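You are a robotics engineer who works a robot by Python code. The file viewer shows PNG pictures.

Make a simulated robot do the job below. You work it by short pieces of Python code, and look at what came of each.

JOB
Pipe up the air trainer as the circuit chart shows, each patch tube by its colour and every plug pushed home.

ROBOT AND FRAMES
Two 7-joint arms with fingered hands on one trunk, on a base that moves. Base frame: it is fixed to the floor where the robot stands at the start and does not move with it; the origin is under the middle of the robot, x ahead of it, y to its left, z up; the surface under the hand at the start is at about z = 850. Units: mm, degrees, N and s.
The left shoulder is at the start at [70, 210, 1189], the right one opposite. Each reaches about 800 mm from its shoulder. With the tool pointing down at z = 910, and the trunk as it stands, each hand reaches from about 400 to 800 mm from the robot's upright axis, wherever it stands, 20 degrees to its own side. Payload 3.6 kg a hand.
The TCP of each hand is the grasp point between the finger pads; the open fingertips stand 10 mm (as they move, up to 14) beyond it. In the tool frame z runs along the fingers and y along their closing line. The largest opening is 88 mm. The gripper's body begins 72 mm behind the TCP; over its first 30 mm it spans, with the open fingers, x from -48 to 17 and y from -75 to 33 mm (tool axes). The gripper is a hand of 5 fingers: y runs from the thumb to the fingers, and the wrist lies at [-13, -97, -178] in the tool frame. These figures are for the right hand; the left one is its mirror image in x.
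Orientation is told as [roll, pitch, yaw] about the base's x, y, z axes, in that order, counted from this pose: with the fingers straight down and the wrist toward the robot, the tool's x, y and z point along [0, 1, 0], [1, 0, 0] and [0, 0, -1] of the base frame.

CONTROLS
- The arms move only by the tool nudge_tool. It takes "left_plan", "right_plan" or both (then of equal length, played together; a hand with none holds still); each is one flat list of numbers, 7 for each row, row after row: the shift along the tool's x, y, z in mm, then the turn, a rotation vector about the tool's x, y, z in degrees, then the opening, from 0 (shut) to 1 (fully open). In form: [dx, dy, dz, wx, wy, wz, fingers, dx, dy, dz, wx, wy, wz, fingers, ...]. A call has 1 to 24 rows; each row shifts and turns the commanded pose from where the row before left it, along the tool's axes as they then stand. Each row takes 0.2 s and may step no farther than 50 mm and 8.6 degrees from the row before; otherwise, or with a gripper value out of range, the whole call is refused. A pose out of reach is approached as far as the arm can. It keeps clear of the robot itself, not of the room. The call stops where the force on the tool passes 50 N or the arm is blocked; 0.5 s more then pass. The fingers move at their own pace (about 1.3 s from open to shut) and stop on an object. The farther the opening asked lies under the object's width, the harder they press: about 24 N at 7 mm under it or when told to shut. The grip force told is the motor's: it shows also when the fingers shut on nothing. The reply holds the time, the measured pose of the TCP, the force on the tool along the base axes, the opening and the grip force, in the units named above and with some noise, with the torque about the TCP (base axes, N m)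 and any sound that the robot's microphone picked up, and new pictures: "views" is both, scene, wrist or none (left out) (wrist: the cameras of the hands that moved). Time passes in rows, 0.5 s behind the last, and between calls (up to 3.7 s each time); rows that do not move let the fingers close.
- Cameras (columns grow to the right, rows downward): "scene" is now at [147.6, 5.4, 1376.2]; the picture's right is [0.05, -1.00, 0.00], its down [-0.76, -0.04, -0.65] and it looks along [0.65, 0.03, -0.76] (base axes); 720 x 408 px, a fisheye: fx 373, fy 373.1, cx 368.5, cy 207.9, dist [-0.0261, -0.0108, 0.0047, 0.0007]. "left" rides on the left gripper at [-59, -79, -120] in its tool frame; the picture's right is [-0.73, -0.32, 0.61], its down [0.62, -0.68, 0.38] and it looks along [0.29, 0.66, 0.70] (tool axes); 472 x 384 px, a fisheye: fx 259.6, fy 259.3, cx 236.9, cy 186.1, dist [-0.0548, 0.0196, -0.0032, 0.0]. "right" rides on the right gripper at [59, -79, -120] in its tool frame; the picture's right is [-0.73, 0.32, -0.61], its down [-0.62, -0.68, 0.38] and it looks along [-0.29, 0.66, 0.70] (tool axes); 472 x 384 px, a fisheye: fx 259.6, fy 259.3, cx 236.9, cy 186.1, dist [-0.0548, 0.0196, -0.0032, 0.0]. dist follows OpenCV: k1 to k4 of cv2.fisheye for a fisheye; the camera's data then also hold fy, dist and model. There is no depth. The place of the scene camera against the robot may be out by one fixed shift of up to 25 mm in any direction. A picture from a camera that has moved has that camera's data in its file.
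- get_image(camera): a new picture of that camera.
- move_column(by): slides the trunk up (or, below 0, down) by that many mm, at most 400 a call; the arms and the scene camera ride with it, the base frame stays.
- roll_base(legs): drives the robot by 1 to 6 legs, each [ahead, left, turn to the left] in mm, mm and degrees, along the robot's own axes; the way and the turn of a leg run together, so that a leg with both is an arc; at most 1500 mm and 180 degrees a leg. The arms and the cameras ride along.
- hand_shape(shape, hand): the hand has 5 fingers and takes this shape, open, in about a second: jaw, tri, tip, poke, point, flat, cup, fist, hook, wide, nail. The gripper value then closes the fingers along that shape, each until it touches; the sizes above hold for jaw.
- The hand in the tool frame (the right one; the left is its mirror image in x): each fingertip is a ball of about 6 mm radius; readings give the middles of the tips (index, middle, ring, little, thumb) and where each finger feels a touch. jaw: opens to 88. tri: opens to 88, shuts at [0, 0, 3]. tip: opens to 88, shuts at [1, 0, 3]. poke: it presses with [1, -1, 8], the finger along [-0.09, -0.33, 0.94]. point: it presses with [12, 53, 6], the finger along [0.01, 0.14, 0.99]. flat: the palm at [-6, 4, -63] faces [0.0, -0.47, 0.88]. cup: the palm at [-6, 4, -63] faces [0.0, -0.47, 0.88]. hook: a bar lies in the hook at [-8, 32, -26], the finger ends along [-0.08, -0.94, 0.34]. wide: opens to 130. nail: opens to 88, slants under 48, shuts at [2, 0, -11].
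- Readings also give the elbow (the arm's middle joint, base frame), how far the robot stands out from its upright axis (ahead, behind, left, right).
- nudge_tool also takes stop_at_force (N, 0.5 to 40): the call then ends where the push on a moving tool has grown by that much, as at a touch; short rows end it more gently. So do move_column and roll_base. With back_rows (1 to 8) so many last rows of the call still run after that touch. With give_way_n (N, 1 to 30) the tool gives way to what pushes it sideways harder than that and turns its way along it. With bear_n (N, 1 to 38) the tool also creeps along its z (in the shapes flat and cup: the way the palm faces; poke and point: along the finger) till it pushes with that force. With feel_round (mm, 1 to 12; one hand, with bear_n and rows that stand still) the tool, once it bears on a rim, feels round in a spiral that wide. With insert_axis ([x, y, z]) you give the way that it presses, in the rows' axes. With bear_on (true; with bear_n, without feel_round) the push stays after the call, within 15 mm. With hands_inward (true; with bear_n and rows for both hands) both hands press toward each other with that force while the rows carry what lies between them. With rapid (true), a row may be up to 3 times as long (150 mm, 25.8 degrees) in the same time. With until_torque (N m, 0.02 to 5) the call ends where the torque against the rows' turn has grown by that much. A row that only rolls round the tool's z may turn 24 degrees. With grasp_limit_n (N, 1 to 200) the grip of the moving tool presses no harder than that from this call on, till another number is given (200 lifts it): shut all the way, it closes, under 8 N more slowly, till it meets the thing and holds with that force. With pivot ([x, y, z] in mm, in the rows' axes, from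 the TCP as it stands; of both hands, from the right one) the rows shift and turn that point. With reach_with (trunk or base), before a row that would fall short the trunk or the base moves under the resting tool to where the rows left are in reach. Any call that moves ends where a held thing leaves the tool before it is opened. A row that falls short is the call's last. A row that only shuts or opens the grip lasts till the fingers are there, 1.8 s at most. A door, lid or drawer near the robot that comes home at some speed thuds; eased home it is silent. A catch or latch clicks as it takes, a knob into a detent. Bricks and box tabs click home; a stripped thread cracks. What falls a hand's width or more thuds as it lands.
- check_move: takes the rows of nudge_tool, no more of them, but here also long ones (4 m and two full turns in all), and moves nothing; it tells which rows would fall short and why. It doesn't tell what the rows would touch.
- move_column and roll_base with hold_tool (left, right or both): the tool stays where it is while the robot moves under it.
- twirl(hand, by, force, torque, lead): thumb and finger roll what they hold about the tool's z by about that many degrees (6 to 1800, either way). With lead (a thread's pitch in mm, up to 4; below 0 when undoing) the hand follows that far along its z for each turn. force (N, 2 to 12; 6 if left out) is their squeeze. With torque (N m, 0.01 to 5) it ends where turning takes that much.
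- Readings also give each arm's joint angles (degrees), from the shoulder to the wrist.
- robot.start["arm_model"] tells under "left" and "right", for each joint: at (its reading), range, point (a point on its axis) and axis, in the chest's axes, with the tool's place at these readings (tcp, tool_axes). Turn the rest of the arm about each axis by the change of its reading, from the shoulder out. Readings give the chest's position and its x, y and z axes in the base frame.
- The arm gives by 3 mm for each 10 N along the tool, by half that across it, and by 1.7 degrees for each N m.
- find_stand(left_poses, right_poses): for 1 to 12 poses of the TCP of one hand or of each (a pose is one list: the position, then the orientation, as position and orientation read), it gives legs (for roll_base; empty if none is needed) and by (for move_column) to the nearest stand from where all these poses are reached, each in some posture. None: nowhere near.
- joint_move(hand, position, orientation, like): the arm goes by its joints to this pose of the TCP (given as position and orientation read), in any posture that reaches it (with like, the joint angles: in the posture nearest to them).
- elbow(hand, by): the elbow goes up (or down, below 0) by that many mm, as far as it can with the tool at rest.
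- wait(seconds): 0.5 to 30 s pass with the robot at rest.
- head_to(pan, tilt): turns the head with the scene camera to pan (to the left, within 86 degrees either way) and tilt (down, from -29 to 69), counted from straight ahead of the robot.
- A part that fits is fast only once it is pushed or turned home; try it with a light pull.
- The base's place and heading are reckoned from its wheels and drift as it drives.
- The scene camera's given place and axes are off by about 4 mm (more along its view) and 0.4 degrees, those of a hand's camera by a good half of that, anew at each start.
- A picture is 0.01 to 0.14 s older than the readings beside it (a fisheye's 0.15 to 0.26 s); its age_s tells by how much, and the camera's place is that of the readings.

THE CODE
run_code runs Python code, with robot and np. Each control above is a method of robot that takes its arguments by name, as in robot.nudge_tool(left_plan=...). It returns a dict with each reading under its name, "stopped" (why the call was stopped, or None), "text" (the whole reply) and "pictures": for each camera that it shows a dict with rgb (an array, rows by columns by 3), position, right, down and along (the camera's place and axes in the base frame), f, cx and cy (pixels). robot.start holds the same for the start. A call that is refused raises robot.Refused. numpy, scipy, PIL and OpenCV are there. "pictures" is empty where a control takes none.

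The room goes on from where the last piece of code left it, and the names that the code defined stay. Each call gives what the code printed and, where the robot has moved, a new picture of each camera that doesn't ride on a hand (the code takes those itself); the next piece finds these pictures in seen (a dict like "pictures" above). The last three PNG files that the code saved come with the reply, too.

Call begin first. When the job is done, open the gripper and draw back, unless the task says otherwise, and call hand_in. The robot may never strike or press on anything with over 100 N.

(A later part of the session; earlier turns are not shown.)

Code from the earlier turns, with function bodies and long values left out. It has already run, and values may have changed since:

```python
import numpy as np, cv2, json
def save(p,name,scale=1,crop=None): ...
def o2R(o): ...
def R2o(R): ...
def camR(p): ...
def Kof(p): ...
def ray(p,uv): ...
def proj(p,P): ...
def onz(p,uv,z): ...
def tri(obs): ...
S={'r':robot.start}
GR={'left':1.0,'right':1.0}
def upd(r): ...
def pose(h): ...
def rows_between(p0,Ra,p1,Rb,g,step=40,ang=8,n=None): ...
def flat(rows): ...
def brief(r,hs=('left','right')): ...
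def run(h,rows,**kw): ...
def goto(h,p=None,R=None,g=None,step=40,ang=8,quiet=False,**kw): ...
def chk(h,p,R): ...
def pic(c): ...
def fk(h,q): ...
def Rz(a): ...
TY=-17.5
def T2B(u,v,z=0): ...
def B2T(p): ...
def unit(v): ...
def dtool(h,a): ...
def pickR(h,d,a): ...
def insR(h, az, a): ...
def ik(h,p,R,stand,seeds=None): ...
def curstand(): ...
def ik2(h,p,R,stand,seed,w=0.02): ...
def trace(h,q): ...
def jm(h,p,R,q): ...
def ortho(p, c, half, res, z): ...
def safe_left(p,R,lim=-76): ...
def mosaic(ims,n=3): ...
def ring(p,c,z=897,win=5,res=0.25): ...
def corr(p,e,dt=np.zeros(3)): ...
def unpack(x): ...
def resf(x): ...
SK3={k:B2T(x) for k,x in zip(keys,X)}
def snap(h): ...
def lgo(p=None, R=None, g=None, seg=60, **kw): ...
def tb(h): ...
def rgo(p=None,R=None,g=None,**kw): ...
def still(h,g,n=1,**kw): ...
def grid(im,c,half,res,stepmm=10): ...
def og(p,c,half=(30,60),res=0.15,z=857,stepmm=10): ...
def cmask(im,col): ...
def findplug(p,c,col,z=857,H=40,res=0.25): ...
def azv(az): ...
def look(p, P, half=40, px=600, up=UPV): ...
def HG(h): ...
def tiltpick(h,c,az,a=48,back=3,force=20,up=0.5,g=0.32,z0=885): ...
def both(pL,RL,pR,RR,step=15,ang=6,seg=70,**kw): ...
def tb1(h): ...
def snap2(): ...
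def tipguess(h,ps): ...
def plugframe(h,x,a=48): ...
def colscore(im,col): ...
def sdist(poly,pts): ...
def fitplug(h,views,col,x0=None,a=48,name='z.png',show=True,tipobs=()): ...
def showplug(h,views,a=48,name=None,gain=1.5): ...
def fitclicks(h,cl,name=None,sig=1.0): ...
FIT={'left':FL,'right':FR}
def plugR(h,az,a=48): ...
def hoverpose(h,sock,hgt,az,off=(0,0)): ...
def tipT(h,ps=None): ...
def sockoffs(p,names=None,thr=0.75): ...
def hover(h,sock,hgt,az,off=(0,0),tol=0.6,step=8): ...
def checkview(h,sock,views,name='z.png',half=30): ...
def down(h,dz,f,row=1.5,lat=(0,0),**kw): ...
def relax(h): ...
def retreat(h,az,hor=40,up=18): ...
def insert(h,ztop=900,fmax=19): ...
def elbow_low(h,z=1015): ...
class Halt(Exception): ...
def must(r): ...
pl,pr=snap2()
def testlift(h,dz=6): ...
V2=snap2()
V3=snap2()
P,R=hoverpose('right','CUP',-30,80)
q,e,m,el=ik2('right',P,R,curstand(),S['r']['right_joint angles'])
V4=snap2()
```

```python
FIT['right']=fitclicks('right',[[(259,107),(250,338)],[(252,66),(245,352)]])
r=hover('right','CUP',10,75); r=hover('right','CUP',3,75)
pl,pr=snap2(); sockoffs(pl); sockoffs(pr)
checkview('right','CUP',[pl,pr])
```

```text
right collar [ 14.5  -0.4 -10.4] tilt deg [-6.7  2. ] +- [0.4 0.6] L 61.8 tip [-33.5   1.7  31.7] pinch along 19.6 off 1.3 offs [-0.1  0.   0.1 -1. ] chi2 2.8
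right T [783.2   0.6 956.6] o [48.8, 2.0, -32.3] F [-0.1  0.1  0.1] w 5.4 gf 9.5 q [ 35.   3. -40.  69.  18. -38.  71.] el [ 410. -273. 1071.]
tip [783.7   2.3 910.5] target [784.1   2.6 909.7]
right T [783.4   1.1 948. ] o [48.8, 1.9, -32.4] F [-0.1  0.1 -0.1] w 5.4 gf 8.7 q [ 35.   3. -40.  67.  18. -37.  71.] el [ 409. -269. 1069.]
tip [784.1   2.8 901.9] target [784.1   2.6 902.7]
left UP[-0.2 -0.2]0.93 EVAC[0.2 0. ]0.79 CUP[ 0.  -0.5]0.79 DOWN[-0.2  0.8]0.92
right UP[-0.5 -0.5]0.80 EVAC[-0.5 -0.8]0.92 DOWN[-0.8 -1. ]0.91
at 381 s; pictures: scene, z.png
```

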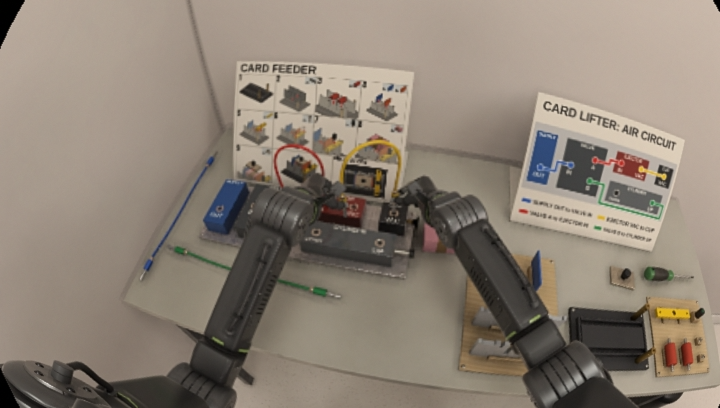

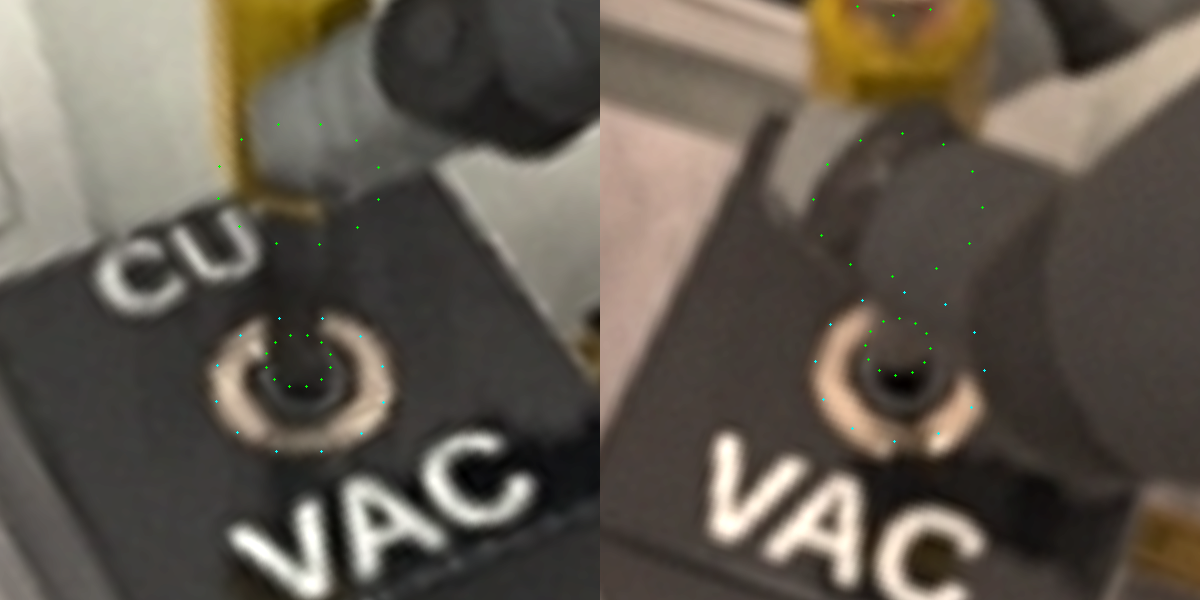

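```python
ok=insert('right')
pl,pr=snap2(); checkview('right','CUP',[pl,pr])
```

```text
tip [784.9   3.9 896.3] F [ 0.  -0.4  0.2] T [0.01, 0.0, 0.0] w 5.4 gf 9.4  ['right_touch: [[1.0, 6.6, 2.3], -, -, -, [-0.7, -5.8, 2.0]]']
tip [783.6   4.  892.6] F [ 0.2 -0.  -0.3] T [-0.02, -0.02, -0.01] w 5.4 gf 8.7  ['right_touch: [[1.2, 7.3, 3.0], -, -, -, [0.9, -5.6, 1.9]]']
tip [783.9   4.6 888. ] F [ 0.3 -0.9 -0.1] T [-0.02, 0.0, 0.02] w 5.4 gf 9.3  ['right_touch: [[1.2, 7.0, 3.0], -, -, -, [0.0, -5.6, 1.5]]']
tip [783.5   2.3 885.1] F [ 0.1 -1.6  5.2] T [-0.03, -0.08, -0.03] w 5.9 gf 19.5  ['right_touch: [[0.0, 8.4, 4.6], -, -, -, [1.3, -5.2, 1.9]]']
tip [783.1   3.2 883.1] F [-0.5 -2.4  5.4] T [-0.0, -0.02, 0.01] w 5.6 gf 19.9  ['right_touch: [[1.4, 7.6, 4.0], -, -, -, [2.2, -5.1, 1.1]]']
tip [784.4   2.8 880.4] F [-0.6 -2.2  4.4] T [-0.02, -0.02, -0.04] w 5.5 gf 20.0  ['right_touch: [[0.9, 8.1, 3.7], -, -, -, [1.4, -5.7, 1.8]]']
tip [783.3   3.8 879.7] F [-0.5 -1.1  6.7] T [-0.0, -0.09, -0.01] w 5.5 gf 20.0  ['right_touch: [[-0.1, 8.1, 3.6], -, -, -, [0.8, -4.5, 2.2]]']
tip [782.4   3.3 878.7] F [ 0.  -1.1  9.4] T [-0.01, -0.06, 0.03] w 5.5 gf 20.0  ['right_touch: [[0.0, 8.2, 4.5], -, -, -, [0.9, -5.3, 1.9]]']
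tip [784.2   3.9 876.1] F [ 0.4 -2.1 12.9] T [0.02, -0.07, 0.01] w 5.5 gf 19.9  ['right_touch: [[0.9, 8.1, 4.8], -, -, -, [0.8, -4.6, 1.9]]']
tip [783.1   3.  876.5] F [ 0.4 -1.7 14.8] T [0.01, -0.1, 0.01] w 5.5 gf 19.9  ['right_touch: [[0.5, 7.8, 5.1], -, -, -, [1.8, -4.5, 2.0]]']
tip [783.9   4.2 871. ] F [-0.5 -2.5 11. ] T [0.0, -0.07, 0.01] w 5.5 gf 19.7  ['right_touch: [[-0.4, 7.4, 4.6], -, -, -, [0.9, -5.2, 2.4]]']
tip [783.7   3.8 868.3] F [-0.1 -1.3 11.2] T [-0.01, -0.08, 0.0] w 5.5 gf 20.3  ['right_touch: [[-1.0, 7.8, 5.0], -, -, -, [1.0, -5.5, 1.8]]']
tip [782.2   3.4 866.1] F [-0.5 -1.2  9.4] T [0.04, -0.02, 0.01] w 5.9 gf 20.4  ['right_touch: [[-0.1, 7.4, 4.0], -, -, -, [0.7, -5.5, 1.8]]', 'heard: snap']
tip [782.4   4.1 866. ] F [-0.7 -1.4 11.3] T [0.03, -0.02, 0.01] w 6.1 gf 19.9  ['right_touch: [[1.0, 8.5, 4.3], -, -, -, [1.0, -4.9, 2.7]]']
tip [783.5   3.6 864.3] F [ 0.4 -1.7 16.6] T [0.01, -0.03, -0.04] w 6.1 gf 19.9  ['right_touch: [[0.7, 7.0, 3.7], -, -, -, [0.7, -5.1, 2.2]]']
snapped True
at 396 s; pictures: scene, z.png
```

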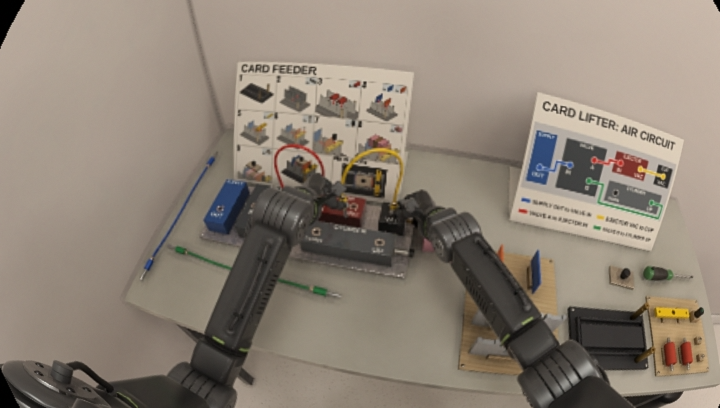

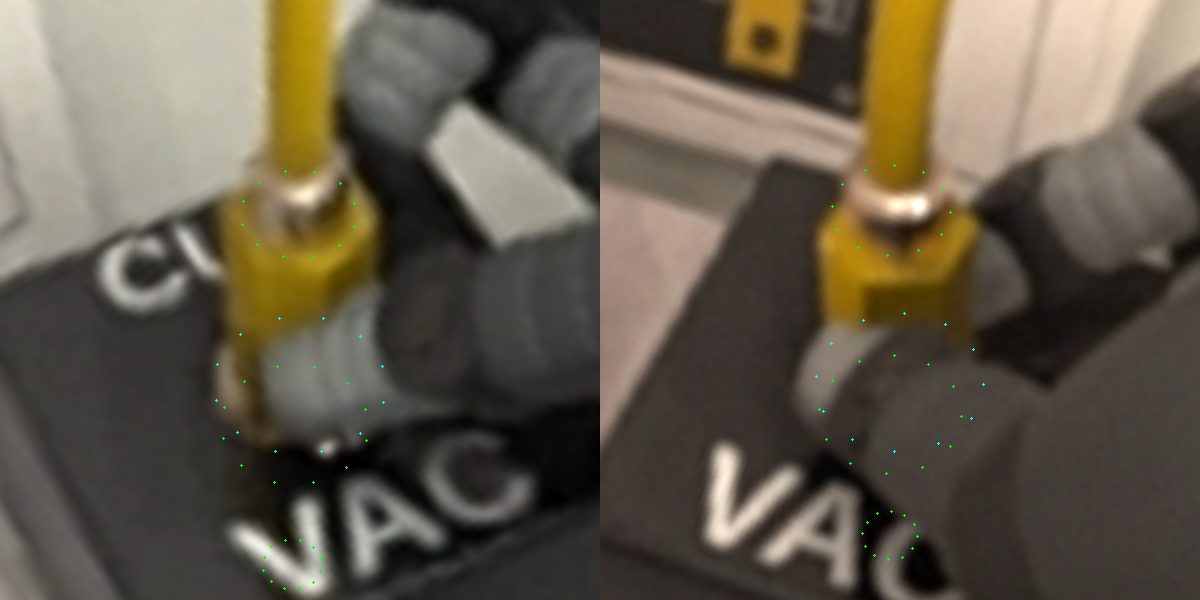

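```python
relax('right'); r=still('right',0.30)
must(retreat('right',75,38,28))
must(rgo(T2B(765,-65,955),insR('right',85,50),step=15))
must(lgo(*hoverpose('left',(745,85,900),25,-22),step=10,ang=5))
r=still('left',0.0,2,grasp_limit_n=20)
must(lgo(*hoverpose('left','EVAC',18,-22,(-10,0)),step=8,stop_at_force=4))
V4=snap2(); sockoffs(V4[0]); sockoffs(V4[1])
showplug('left',[V4[0],V4[1]],name='zl.png'); save(mosaic([V4[0]['rgb'],V4[1]['rgb']],2),'r.png',1.6)
```

```text
relaxed [784.    3.4 865.6] [ 0.9 -2.   0. ]
right T [781.9   2.6 913.8] o [48.7, 2.0, -32.4] F [ 0.2 -0.2 -0.2] w 28.1 gf 0.0 q [ 35.   2. -42.  60.  18. -30.  71.] el [ 407. -264. 1068.] 
   > left_touch: [[-0.7, 5.4, 2.6], -, -, -, [-2.3, -7.8, 2.8]]
right T [771.9 -34.3 941.9] o [48.7, 2.0, -32.4] F [-0.6  0.2  0. ] w 28.1 gf 0.0 q [ 32.   9. -40.  73.  21. -37.  70.] el [ 396. -301. 1062.] 
   > left_touch: [[-0.8, 6.7, 2.5], -, -, -, [-1.3, -7.1, 2.8]]
right T [765.6 -65.5 955.2] o [40.1, -0.2, -22.8] F [-0.  -0.2  0.2] w 28.1 gf 0.0 q [ 37.  17. -46.  77.  34. -42.  58.] el [ 413. -342. 1086.] 
   > left_touch: [[-0.4, 5.6, 2.8], -, -, -, [-1.1, -7.0, 3.2]]
left T [740.9  85.2 974.9] o [-39.0, -1.8, 50.6] F [-0.6  0.9  0.3] w 8.2 gf 6.4 q [ 17.   4. -24.  97. -31. -78. 103.] el [ 331.  155. 1025.] 
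   > left_touch: [[-1.1, 5.9, 3.1], -, -, -, [-1.4, -6.6, 3.1]]
left T [740.8  85.4 974.7] o [-38.9, -1.9, 50.6] F [-0.3  0.4 -0.1] w 8.7 gf 9.0 q [ 17.   4. -24.  97. -31. -78. 103.] el [ 331.  159. 1025.] 
   > left_touch: [[-1.2, 5.8, 3.2], -, -, -, [-0.3, -7.7, 3.1]]
left T [771.7  90.4 967.6] o [-39.2, -2.1, 50.8] F [ 0.1 -0.2  0.2] w 7.6 gf 8.8 q [ 22.   3. -23.  89. -31. -74. 104.] el [ 353.  153. 1033.] 
   > left_touch: [[-1.4, 6.6, 3.6], -, -, -, [-1.6, -6.6, 2.8]]
left EVAC[-0.5  0.5]0.78
right EVAC[0.5 0.8]0.89 DOWN[0.2 1.5]0.87
at 411 s; pictures: scene, zl.png, r.png
```

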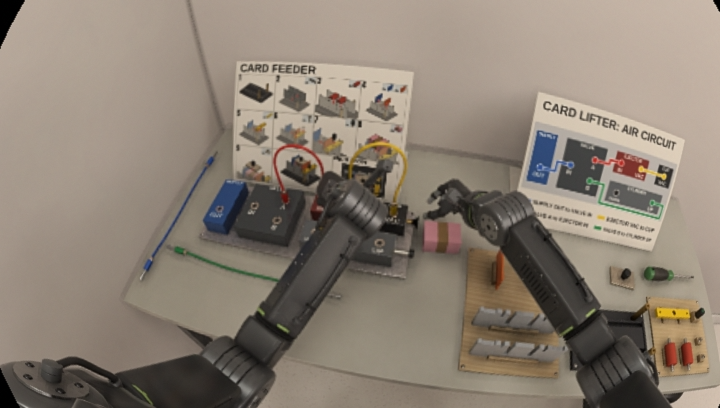

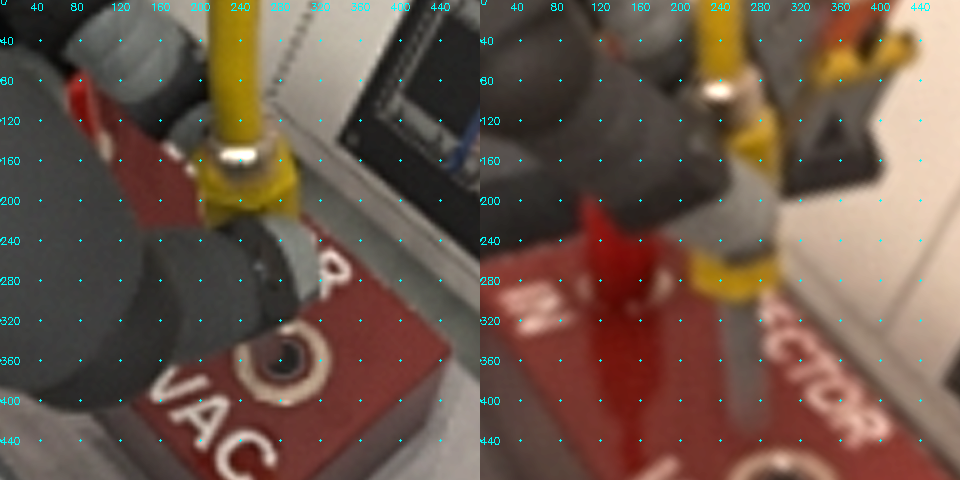

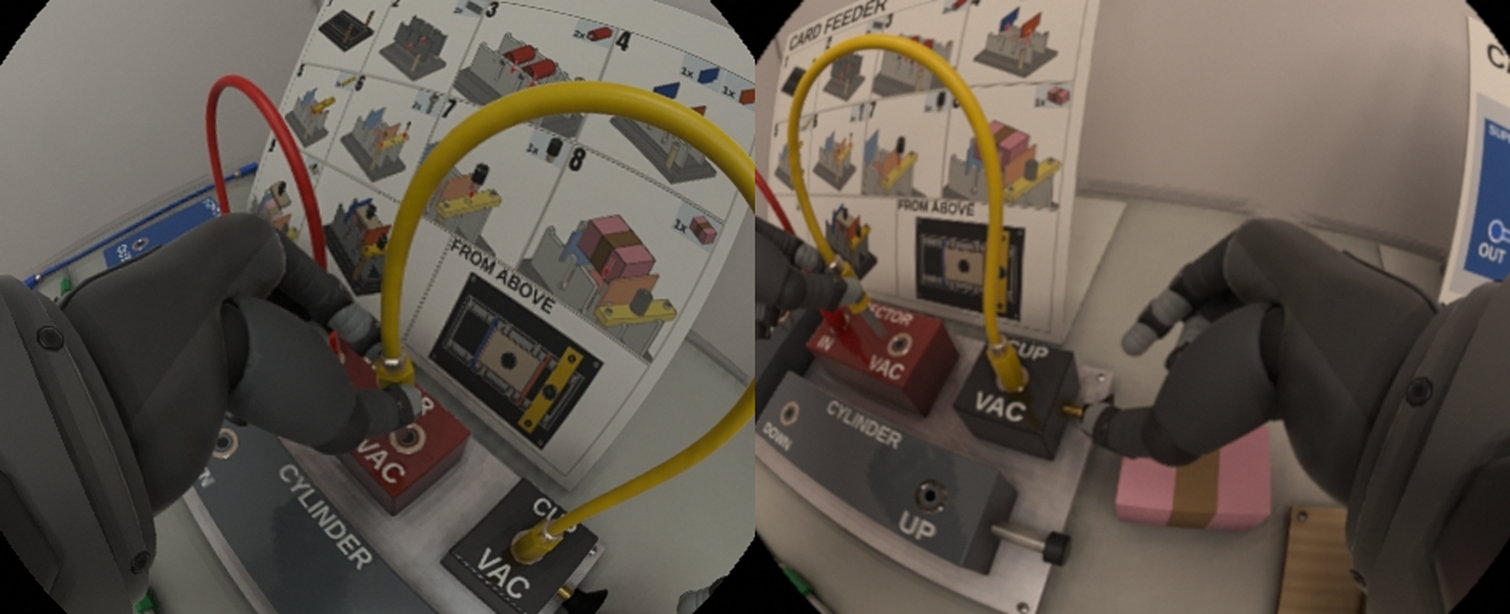

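```python
Fold=FIT['left']
FIT['left']=fitclicks('left',[[(238,138),None],[(241,76),(270,415)]])
SK3['EVAC']=SK3['EVAC']+np.array([-0.3,0.6,0])
r=hover('left','EVAC',10,-22); r=hover('left','EVAC',3,-22)
pl,pr=snap2(); sockoffs(pl); sockoffs(pr)
checkview('left','EVAC',[pl,pr])
```

```text
left collar [-10.   -2.7 -11.9] tilt deg [-7.2 -1.5] +- [0.6 1.2] L 62.0 tip [26.5 -4.3 40.6] pinch along 17.7 off 2.1 offs [-0.1  0.   1.  -0.4] chi2 1.6
left T [783.2  92.7 958.4] o [-34.7, -1.5, 50.0] F [0.  0.3 0. ] w 7.5 gf 8.9 q [ 25.   2. -22.  83. -28. -75. 101.] el [ 372.  147. 1046.]
tip [783.2  89.4 909.8] target [783.8  89.1 909.8]
left T [784.2  92.5 951.3] o [-34.7, -1.4, 50.8] F [-0.2  0.3 -1.8] w 7.3 gf 8.7 q [ 25.   2. -22.  82. -29. -74. 103.] el [ 372.  145. 1044.]
tip [784.2  89.1 902.7] target [783.8  89.1 902.8]
left 
right EVAC[0.8 0. ]0.77 DOWN[0.2 1.2]0.86
at 420 s; pictures: scene, z.png
```

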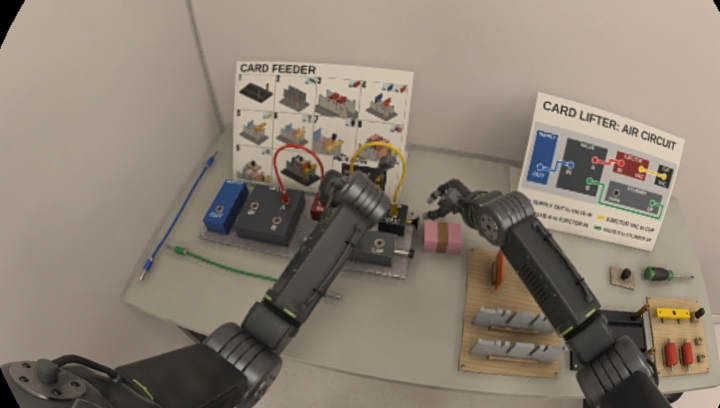

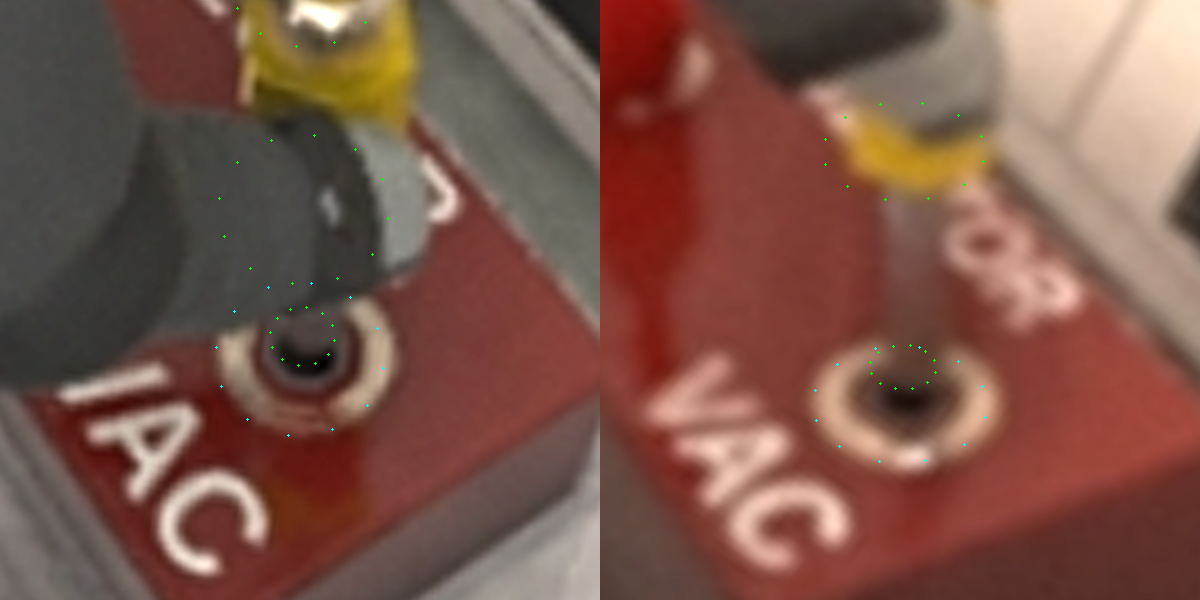

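```python
ok=insert('left')
pl,pr=snap2(); checkview('left','EVAC',[pl,pr])
```

```text
tip [785.1  90.  898.8] F [ 0.4  0.8 -0.5] T [-0.04, 0.02, -0.01] w 7.4 gf 8.7  ['left_touch: [[-0.3, 5.0, 2.1], -, -, -, [-1.2, -7.7, 3.4]]']
tip [784.4  90.6 892. ] F [ 0.  -0.1  0.8] T [-0.03, 0.01, 0.01] w 7.4 gf 8.8  ['left_touch: [[-1.1, 5.3, 2.7], -, -, -, [-1.2, -8.5, 3.4]]']
tip [784.8  90.  890.1] F [-1.9 -0.1  4. ] T [-0.04, 0.03, -0.04] w 7.1 gf 19.2  ['left_touch: [[-1.4, 5.4, 2.8], -, -, -, [-1.6, -9.0, 2.4]]']
tip [784.2  89.2 889.6] F [-2.1 -1.1  9. ] T [0.0, -0.01, -0.01] w 5.9 gf 19.5  ['left_touch: [[-1.2, 4.9, 2.9], -, -, -, [-2.4, -8.1, 3.8]]']
tip [783.9  88.5 885.6] F [-3.6  0.2  8.3] T [-0.02, 0.0, 0.0] w 5.9 gf 19.8  ['left_touch: [[-1.3, 5.0, 3.3], -, -, -, [-1.3, -8.0, 3.0]]']
tip [783.6  88.9 883.2] F [-3.1 -0.9  7.7] T [-0.04, -0.0, -0.02] w 5.8 gf 20.5  ['left_touch: [[-0.5, 5.3, 2.8], -, -, -, [-1.6, -9.0, 3.3]]']
tip [784.8  88.9 882.3] F [-3.8 -2.6 11.5] T [-0.05, 0.02, -0.02] w 5.4 gf 20.0  ['left_touch: [[-1.1, 4.8, 3.2], -, -, -, [-0.6, -8.1, 2.8]]']
tip [783.5  88.8 880.7] F [-3.9 -2.2 14.9] T [-0.03, -0.06, 0.0] w 5.4 gf 19.8  ['left_touch: [[-0.7, 4.8, 2.7], -, -, -, [-0.8, -8.8, 2.7]]']
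tip [783.7  89.2 880.5] F [-4.7 -1.  16.2] T [-0.04, -0.05, 0.01] w 5.4 gf 20.2  ['left_touch: [[-1.1, 5.0, 2.3], -, -, -, [-0.7, -8.9, 3.4]]']
tip [783.7  89.3 874.1] F [-4.  -0.4 13.7] T [-0.09, -0.02, 0.01] w 7.5 gf 19.8  ['left_touch: [[-1.1, 4.8, 3.5], -, -, -, [-2.3, -8.4, 2.2]]']
tip [784.3  89.2 873.2] F [-4.3 -0.8 12.1] T [-0.04, -0.0, -0.01] w 7.5 gf 20.2  ['left_touch: [[-1.5, 3.8, 3.6], -, -, -, [-1.5, -9.9, 1.6]]']
tip [784.6  90.  870.7] F [-4.3 -0.8 12.5] T [-0.03, -0.01, -0.04] w 7.5 gf 20.6  ['left_touch: [[-1.2, 4.1, 2.5], -, -, -, [-1.7, -9.4, 2.2]]']
tip [785.4  90.5 867.8] F [-2.5 -1.3 12.5] T [-0.04, -0.03, -0.01] w 7.5 gf 20.2  ['left_touch: [[-1.1, 3.9, 3.1], -, -, -, [-1.9, -8.2, 2.8]]', 'heard: snap']
tip [785.6  90.5 867.3] F [-4.7 -1.7 17.4] T [-0.04, 0.01, -0.06] w 7.5 gf 20.3  ['left_touch: [[-1.4, 3.3, 3.1], -, -, -, [-2.5, -9.2, 2.2]]']
snapped True
at 434 s; pictures: scene, z.png
```

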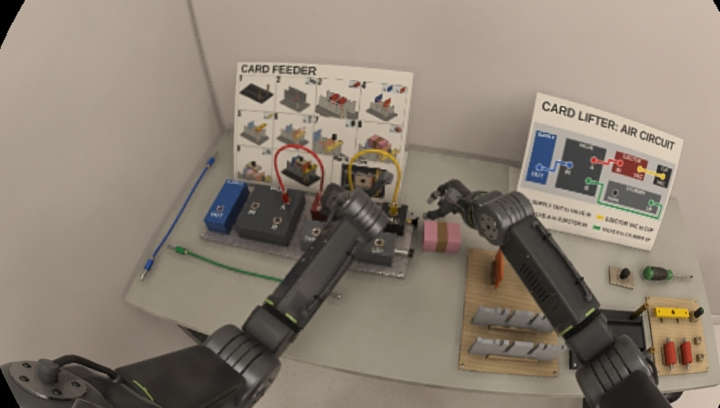

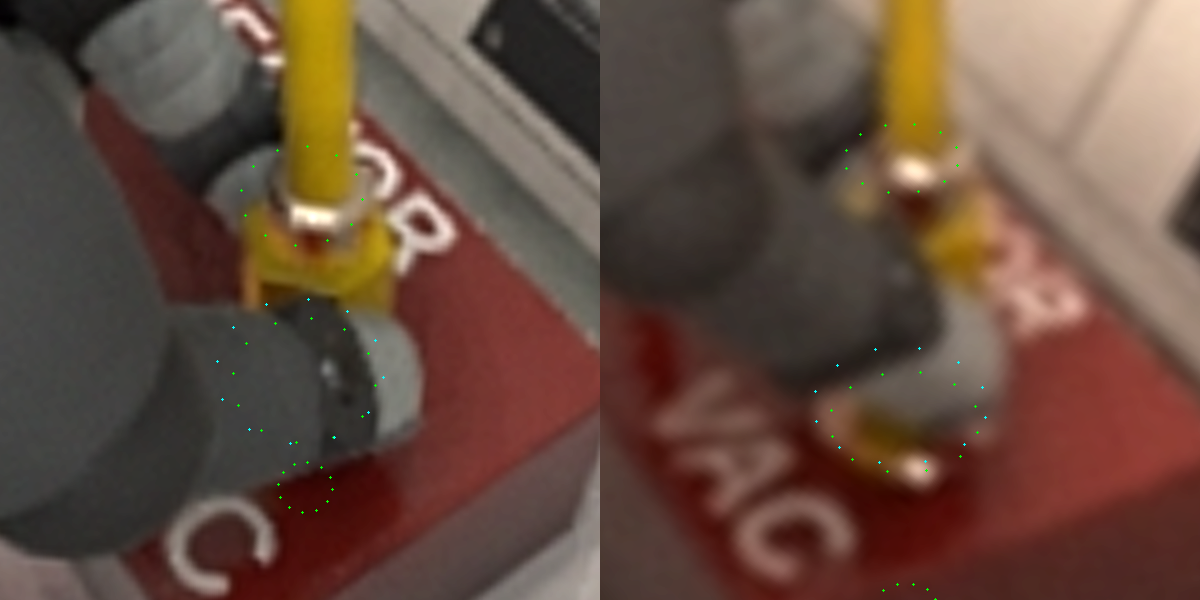

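```python
relax('left'); r=still('left',0.28)
must(retreat('left',-22,45,18))
must(lgo(T2B(650,110,970),insR('left',-35,48),step=15))
must(rgo(T2B(640,-110,990),insR('right',80,60)))
must(lgo(T2B(590,260,970),insR('left',-70,60)))
pa=snap('left')
must(lgo(T2B(600,400,960),o2R([10,-25,TY+20])))
pb=snap('left')
must(lgo(T2B(560,440,930),o2R([10,-15,TY+30])))
pc=snap('left')
save(pb,'b.png',2); save(pc,'c.png',2); save(pa,'a.png',2)
```

```text
relaxed [783.9  89.6 869.5] [-0.4 -1.1  2. ]
left T [783.8  93.2 917.7] o [-34.7, -1.4, 50.5] F [ 0.  -0.4 -0.6] w 24.3 gf 0.1 q [ 24.   2. -23.  76. -30. -69. 107.] el [ 366.  148. 1041.] 
left T [742.4 111.2 935.8] o [-34.7, -1.4, 50.5] F [ 0.6 -0.5 -0.4] w 24.7 gf 0.0 q [ 17.   5. -22.  92. -29. -74. 102.] el [ 330.  163. 1025.] 
left T [649.8 110.7 970.2] o [-41.9, 0.4, 37.3] F [0.2 1.6 0.4] w 24.7 gf 0.1 q [ -1.  18. -20. 120. -17. -70.  97.] el [ 234.  232. 1016.] 
right T [ 641.1 -111.5  990. ] o [30.2, -0.1, -27.2] F [ 0.  -0.1  0.9] w 28.1 gf 0.0 q [ 24.  31. -45. 117.  17. -68.  75.] el [ 348. -414. 1068.] 
left T [591.8 261.8 970.4] o [-30.0, -0.3, 2.3] F [-1.2  0.9  0.1] w 24.7 gf 0.0 q [-20.  69.  -4. 118.  40. -34.  70.] el [ 201.  430. 1192.] 
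left T [601.  399.4 959.5] o [9.9, -25.1, 2.5] F [ 0.1 -0.7  0.7] w 24.7 gf 0.0 q [-23.  57.  -1. 114. -11. -50.  69.] el [ 176.  403. 1146.] 
left T [559.7 441.4 929.7] o [10.4, -15.0, 12.7] F [-0.1 -0.3 -0.6] w 24.7 gf 0.0 q [-26.  60.   3. 111.   0. -57.  68.] el [ 171.  413. 1158.]
at 456 s; pictures: scene, b.png, c.png, a.png
```

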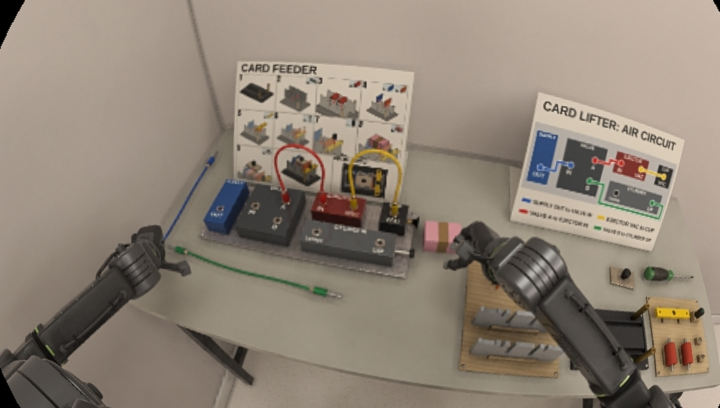

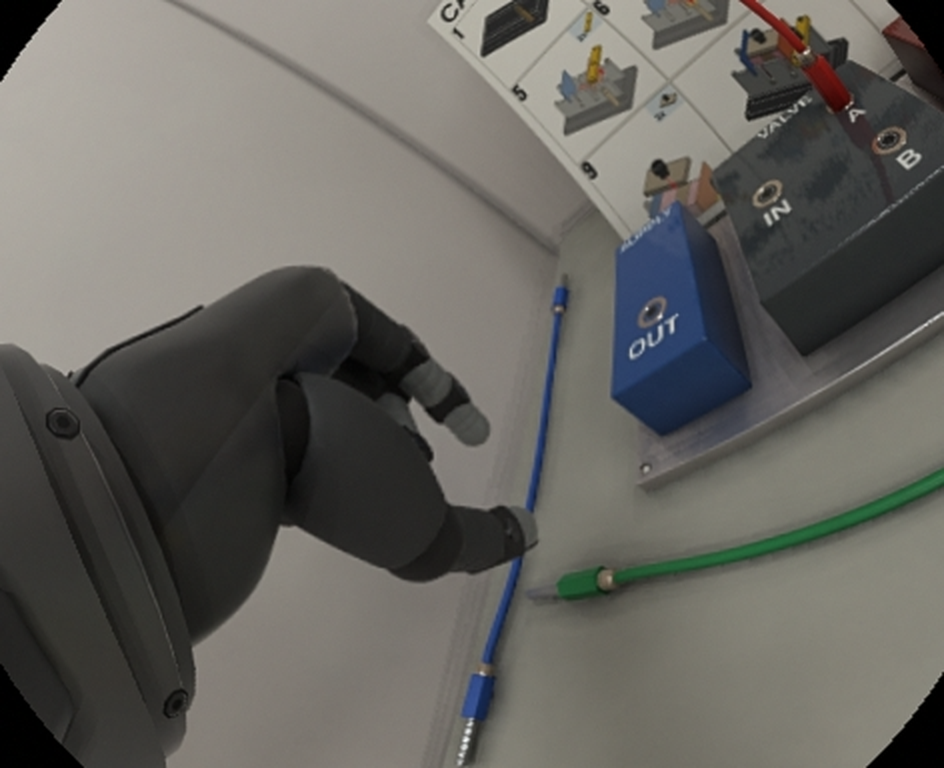

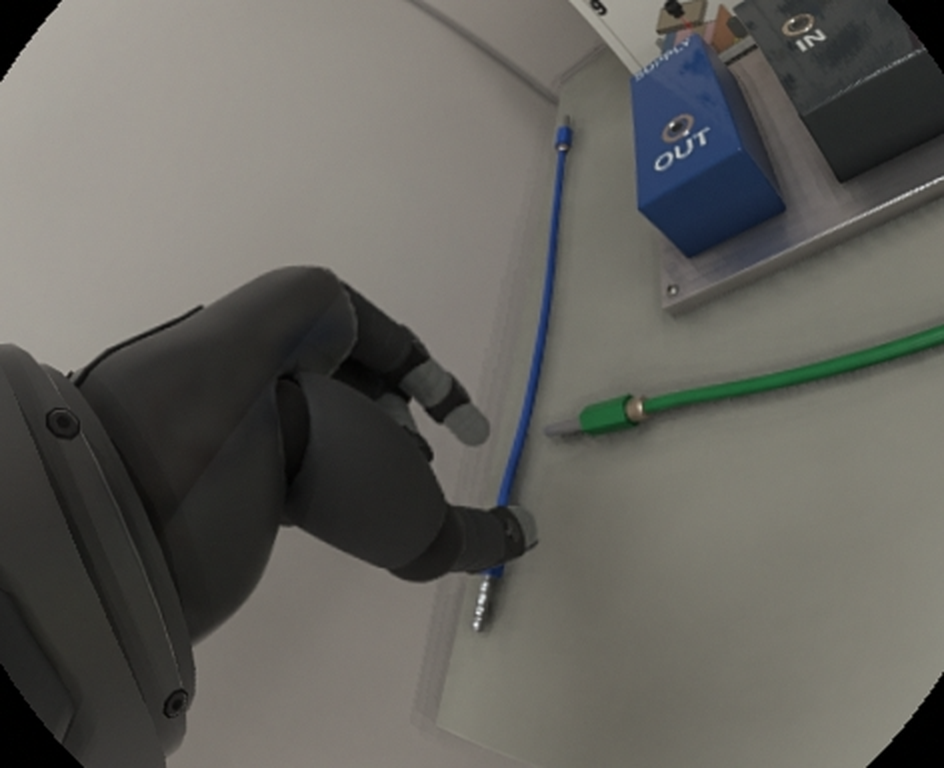

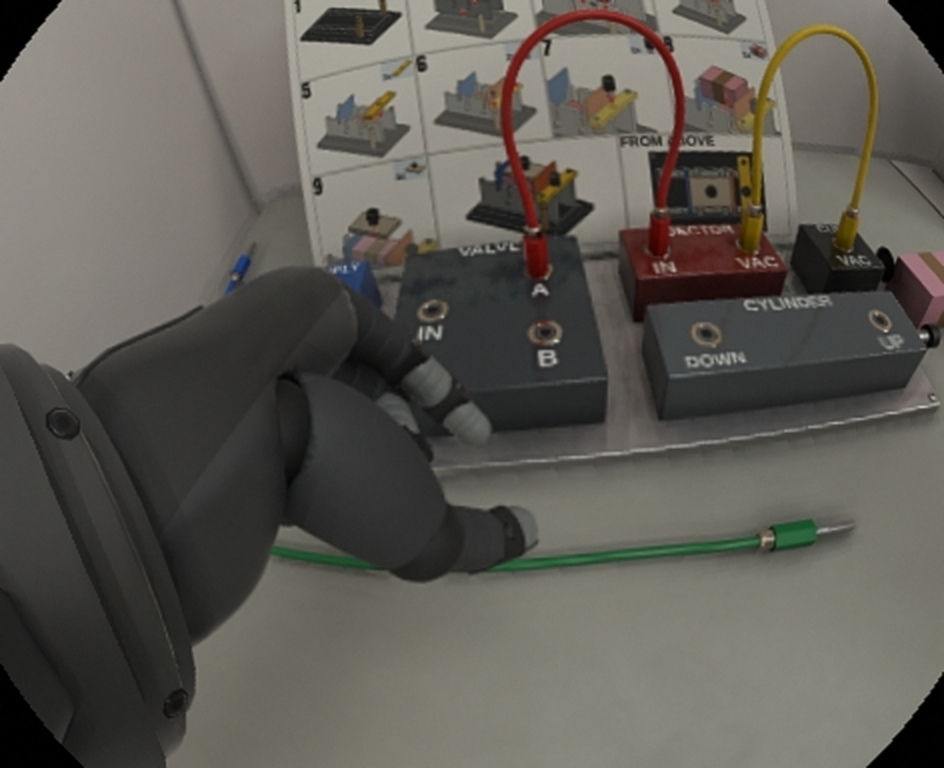

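```python
A=[];b=[]
for p,uvs in [(pa,[(178,0),(215,110),(250,200)]),(pb,[(175,0),(400,140),(548,245)]),(pc,[(410,0),(550,97)])]:
    for uv in uvs:
        d=B2T(ray(p,np.array(uv)/2-0.25)); c=B2T(p['position']); n=unit([-d[1],d[0]]); A.append(n); b.append(n@c[:2])
print('corner',np.linalg.lstsq(np.array(A),np.array(b),rcond=None)[0],np.array(A)@np.linalg.lstsq(np.array(A),np.array(b),rcond=None)[0]-b)
save(np.hstack([og(p,(580,510),(150,80),0.4,850,20) for p in (pb,pc)]),'o.png')
print(findplug(pb,(543,526),'blue'), findplug(pb,(604,465),'green'),findplug(pc,(604,465),'green'))
```

```text
corner [1051.   570.5] [ 3.5 -0.4 -3.8  3.1 -2.4  2.2 -2.2  0.1]
(array([554.5, 522.8]), np.float64(-162.15901962984623), array([25.9, 22.3])) (array([613.5, 460.1]), np.float64(79.00920450792081), array([28.3, 13.8])) (array([613.1, 458.8]), np.float64(77.99067453356199), array([28.3, 14.7]))
at 456 s; pictures: o.png
```

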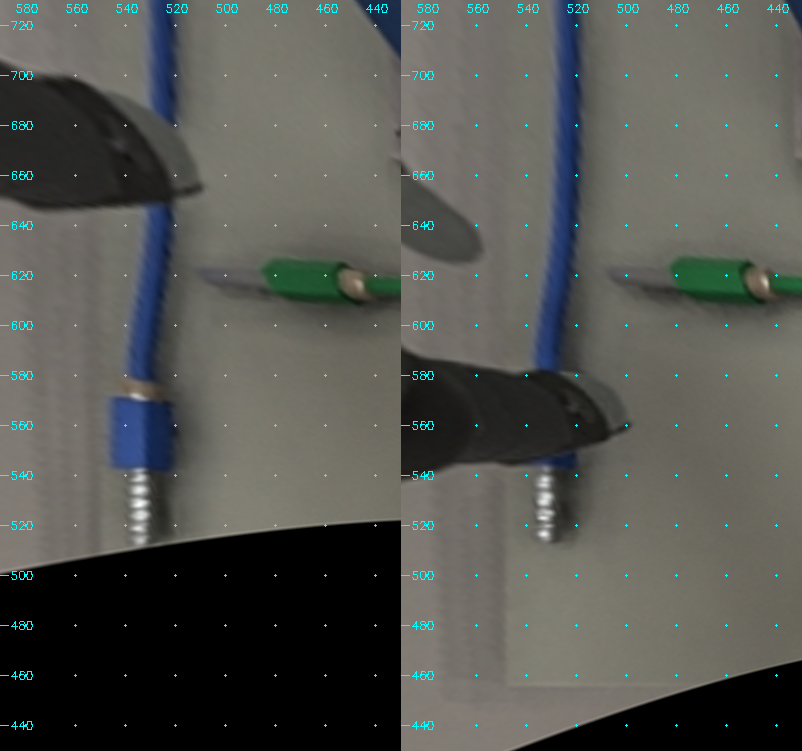

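```python
must(rgo(T2B(600,-300,1030),insR('right',80,60)))
must(lgo(T2B(570,300,940),o2R([0,-10,TY+5])))
r=upd(robot.elbow(hand='left',by=-80))
must(lgo(T2B(598,135,905),o2R([0,0,TY]),g=0.32))
pa=snap('left'); print(findplug(pa,(597,115),'green')); save(og(pa,(597,115),(25,60)),'o.png')
```

```text
right T [ 598.6 -299.8 1031.2] o [29.9, -0.2, -27.7] F [ 0.3  0.1 -0.2] w 28.1 gf 0.1 q [  6.  71. -24. 128.  44. -45.  72.] el [ 252. -559. 1204.] 
left T [570.  299.2 939.2] o [-0.2, -10.2, -12.2] F [ 0.5 -0.2  0.4] w 24.7 gf 0.1 q [-23.  67.  -7. 121.  14. -43.  60.] el [ 192.  429. 1187.] 
left T [597.8 135.  905.7] o [0.2, 0.2, -17.2] F [ 0.7 -0.4 -0.5] w 27.9 gf 0.0 q [  0.  28. -20. 117.   8. -73.  31.] el [ 245.  282. 1032.] 
(array([595.3, 115.1]), np.float64(84.17973850531153), array([26.8, 15.1]))
at 467 s; pictures: scene, o.png
```

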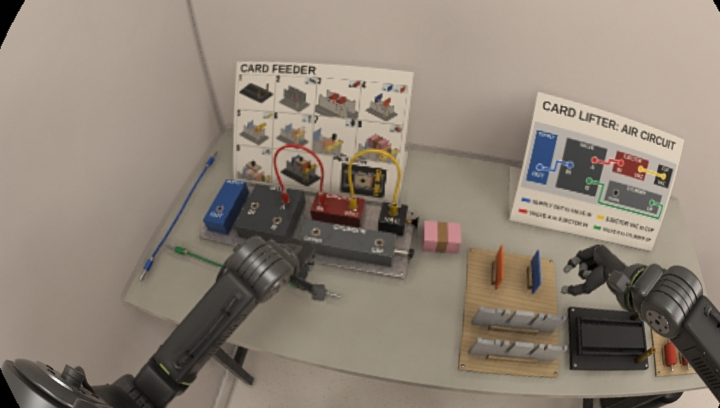

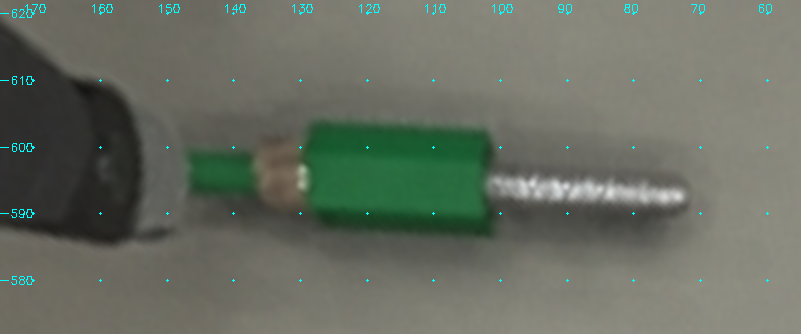

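```python
r=tiltpick('left',(595.3,115.1),87,a=0,back=0,up=0,force=15)
must(testlift('left',8))
chk('left',T2B(592,-98,868),pickR('left',azv(92),0))
must(lgo(T2B(592,-98,870),pickR('left',azv(92),0),step=15))
r=lgo(T2B(592,-98,856),step=3,stop_at_force=2.0)
r=still('left',0.32)
must(lgo(T2B(592,-98,900),step=10))
```

```text
left T [595.8 114.7 885.4] o [-0.2, 0.0, -20.4] F [ 0.7 -0.4 -0.4] w 27.9 gf 0.1 q [  0.  27. -23. 114.   8. -69.  30.] el [ 242.  275. 1029.] 
left T [596.4 114.5 870. ] o [0.3, -0.1, -20.7] F [-0.5 -0.1  0. ] w 27.9 gf 0.1 q [ -0.  26. -24. 112.   6. -66.  30.] el [ 238.  271. 1028.] 
left T [596.1 114.9 860.7] o [-0.2, -0.3, -20.6] F [0.7 0.1 0. ] w 27.8 gf 0.1 q [ -1.  26. -24. 110.   6. -64.  30.] el [ 236.  269. 1028.] stopped in row 6 (left hand): the force on the tool changed by as much as was asked; the commanded pose now lies on the row's line, as far along as the tool got
left T [597.1 115.1 862.2] o [-0.4, 0.0, -20.5] F [0.9 1.  5.6] w 10.1 gf 5.5 q [ -0.  26. -24. 110.   6. -65.  30.] el [ 239.  269. 1026.] 
   > left_touch: [[-1.6, 8.5, 3.0], -, -, -, [0.6, -3.8, 3.6]]
left T [597.1 115.1 862.2] o [-0.4, 0.1, -20.5] F [-0.4  0.7  4.2] w 11.0 gf 4.6 q [ -0.  26. -24. 110.   6. -65.  30.] el [ 239.  270. 1028.] 
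   > left_touch: [[-0.9, 8.5, 3.2], -, -, -, [-1.1, -3.7, 3.2]]
[-1.4, 11.0, 2.1] [-0.3, -7.3, 0.5]
left T [596.6 114.6 868.2] o [-0.3, 0.2, -20.6] F [-0.6  0.3  0.6] w 7.0 gf 15.0 q [ -0.  26. -24. 111.   7. -66.  30.] el [ 242.  267. 1028.] 
   > left_touch: [[1.9, 7.9, 7.5], -, -, -, [1.1, -2.6, 3.6]]
[-1.4, 9.7, 2.8] [-0.9, -3.8, 0.9] None
every row is in reach
left fingertips at the last pose, as now bent (base frame): [[543.0, -274.0, 865.0], [535.0, -263.0, 916.0], [536.0, -249.0, 922.0], [538.0, -239.0, 926.0], [531.0, -270.0, 867.0]]
left T [590.6 -98.4 870.8] o [0.0, 0.3, -15.2] F [ 0.2 -0.2 -0.1] w 5.7 gf 15.2 q [ 10.  -1. -45.  95. -21. -78.  48.] el [ 292.  121. 1011.] 
   > left_touch: [[1.7, 8.0, 7.1], -, -, -, [-1.0, -3.4, 3.2]]
left T [591.9 -98.8 866.6] o [-0.1, 0.3, -15.2] F [-0.8 -0.4  0.9] w 5.4 gf 15.0 q [ 10.  -1. -45.  94. -21. -77.  49.] el [ 289.  119. 1011.] stopped in row 4 (left hand): the force on the tool changed by as much as was asked; the commanded pose now lies on the row's line, as far along as the tool got
   > left_touch: [[1.8, 6.8, 7.3], -, -, -, [-0.4, -4.3, 4.3]]
left T [591.8 -98.7 866.6] o [-0.1, 0.3, -15.2] F [-0.8  1.1  0.2] w 27.8 gf 0.0 q [ 10.  -1. -45.  94. -21. -77.  49.] el [ 289.  119. 1011.] 
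left T [589.6 -97.  900.9] o [-0.1, 0.3, -15.2] F [ 0.5 -0.   0. ] w 27.8 gf 0.1 q [  8.  -5. -41. 100. -23. -81.  41.] el [ 278.  102. 1011.]
at 486 s; pictures: scene, r.png
```

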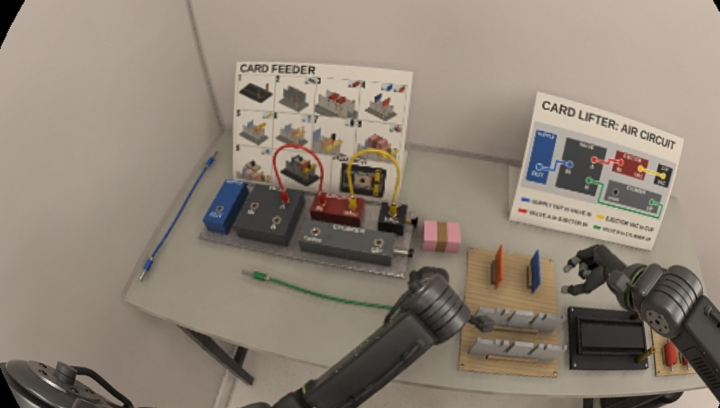

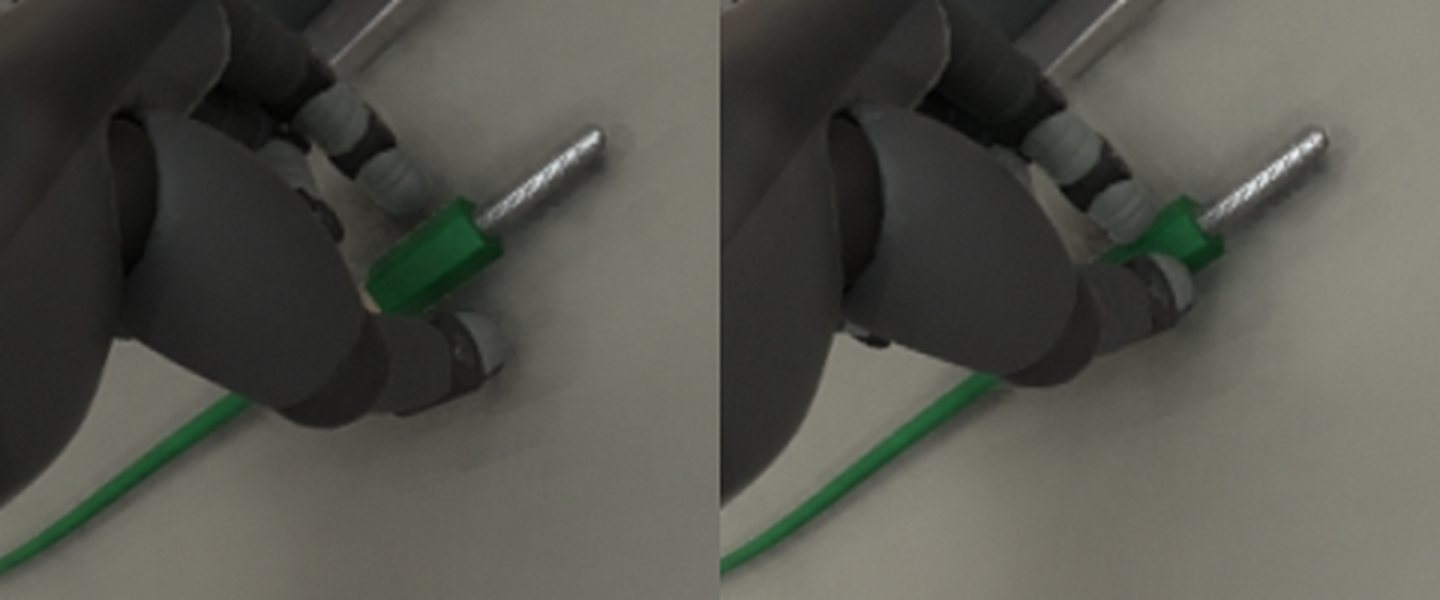

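```python
must(lgo(T2B(580,100,950),o2R([0,-15,TY])))
must(lgo(T2B(560,330,940),o2R([0,-10,TY+30])))
r=upd(robot.hand_shape(shape='point',hand='left')); GR['left']=1.0; print(r['left_fingertips'],r['left_grip_width'])
Rk=Rz(TY+75)@o2R([0,-5,0])
FP=np.array(r['left_fingertips'][0])
def fpose(u,v,z): return T2B(u,v,z)-Rk@FP
chk('left',fpose(552,541,860),Rk)
must(lgo(fpose(552,500,900),Rk)); print(S['r']['stands out'])
pa=snap('left'); save(pa,'a.png',2); print(S['r']['left_fingertips'])
```

```text
left T [580.8 100.3 951.3] o [-0.2, -15.2, -16.9] F [ 0.2  0.4 -0.4] w 27.8 gf 0.0 q [ -8.  24. -22. 129.  -9. -66.  36.] el [ 201.  264. 1023.] 
left T [559.7 331.6 939.2] o [0.1, -9.9, 12.6] F [ 0.  -0.8 -0.5] w 27.8 gf 0.1 q [-20.  33.   9. 123.   3. -67.  45.] el [ 156.  318. 1061.] 
[[-11.4, 53.1, -0.7], [7.6, -6.6, -46.4], [21.2, -9.0, -47.0], [31.1, -9.2, -51.1], [-16.5, 27.6, -23.1]] 80.3
every row is in reach
left fingertips at the last pose, as now bent (base frame): [[689.0, 348.0, 861.0], [639.0, 306.0, 902.0], [627.0, 310.0, 901.0], [617.0, 316.0, 906.0], [678.0, 323.0, 881.0]]
left T [526.4 453.6 895.1] o [0.3, -5.0, 57.6] F [ 0.4 -0.1  0.3] w 80.3 gf 0.1 q [ -6.  19.  23. 103. -15. -81.  57.] el [ 213.  258. 1022.] 
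[492.0, 267.0, 574.0, 574.0]
[[-10.8, 53.2, -0.5], [7.6, -5.2, -48.6], [20.7, -8.0, -52.9], [31.0, -8.0, -55.6], [-15.2, 26.0, -22.8]]
at 501 s; pictures: scene, a.png
```

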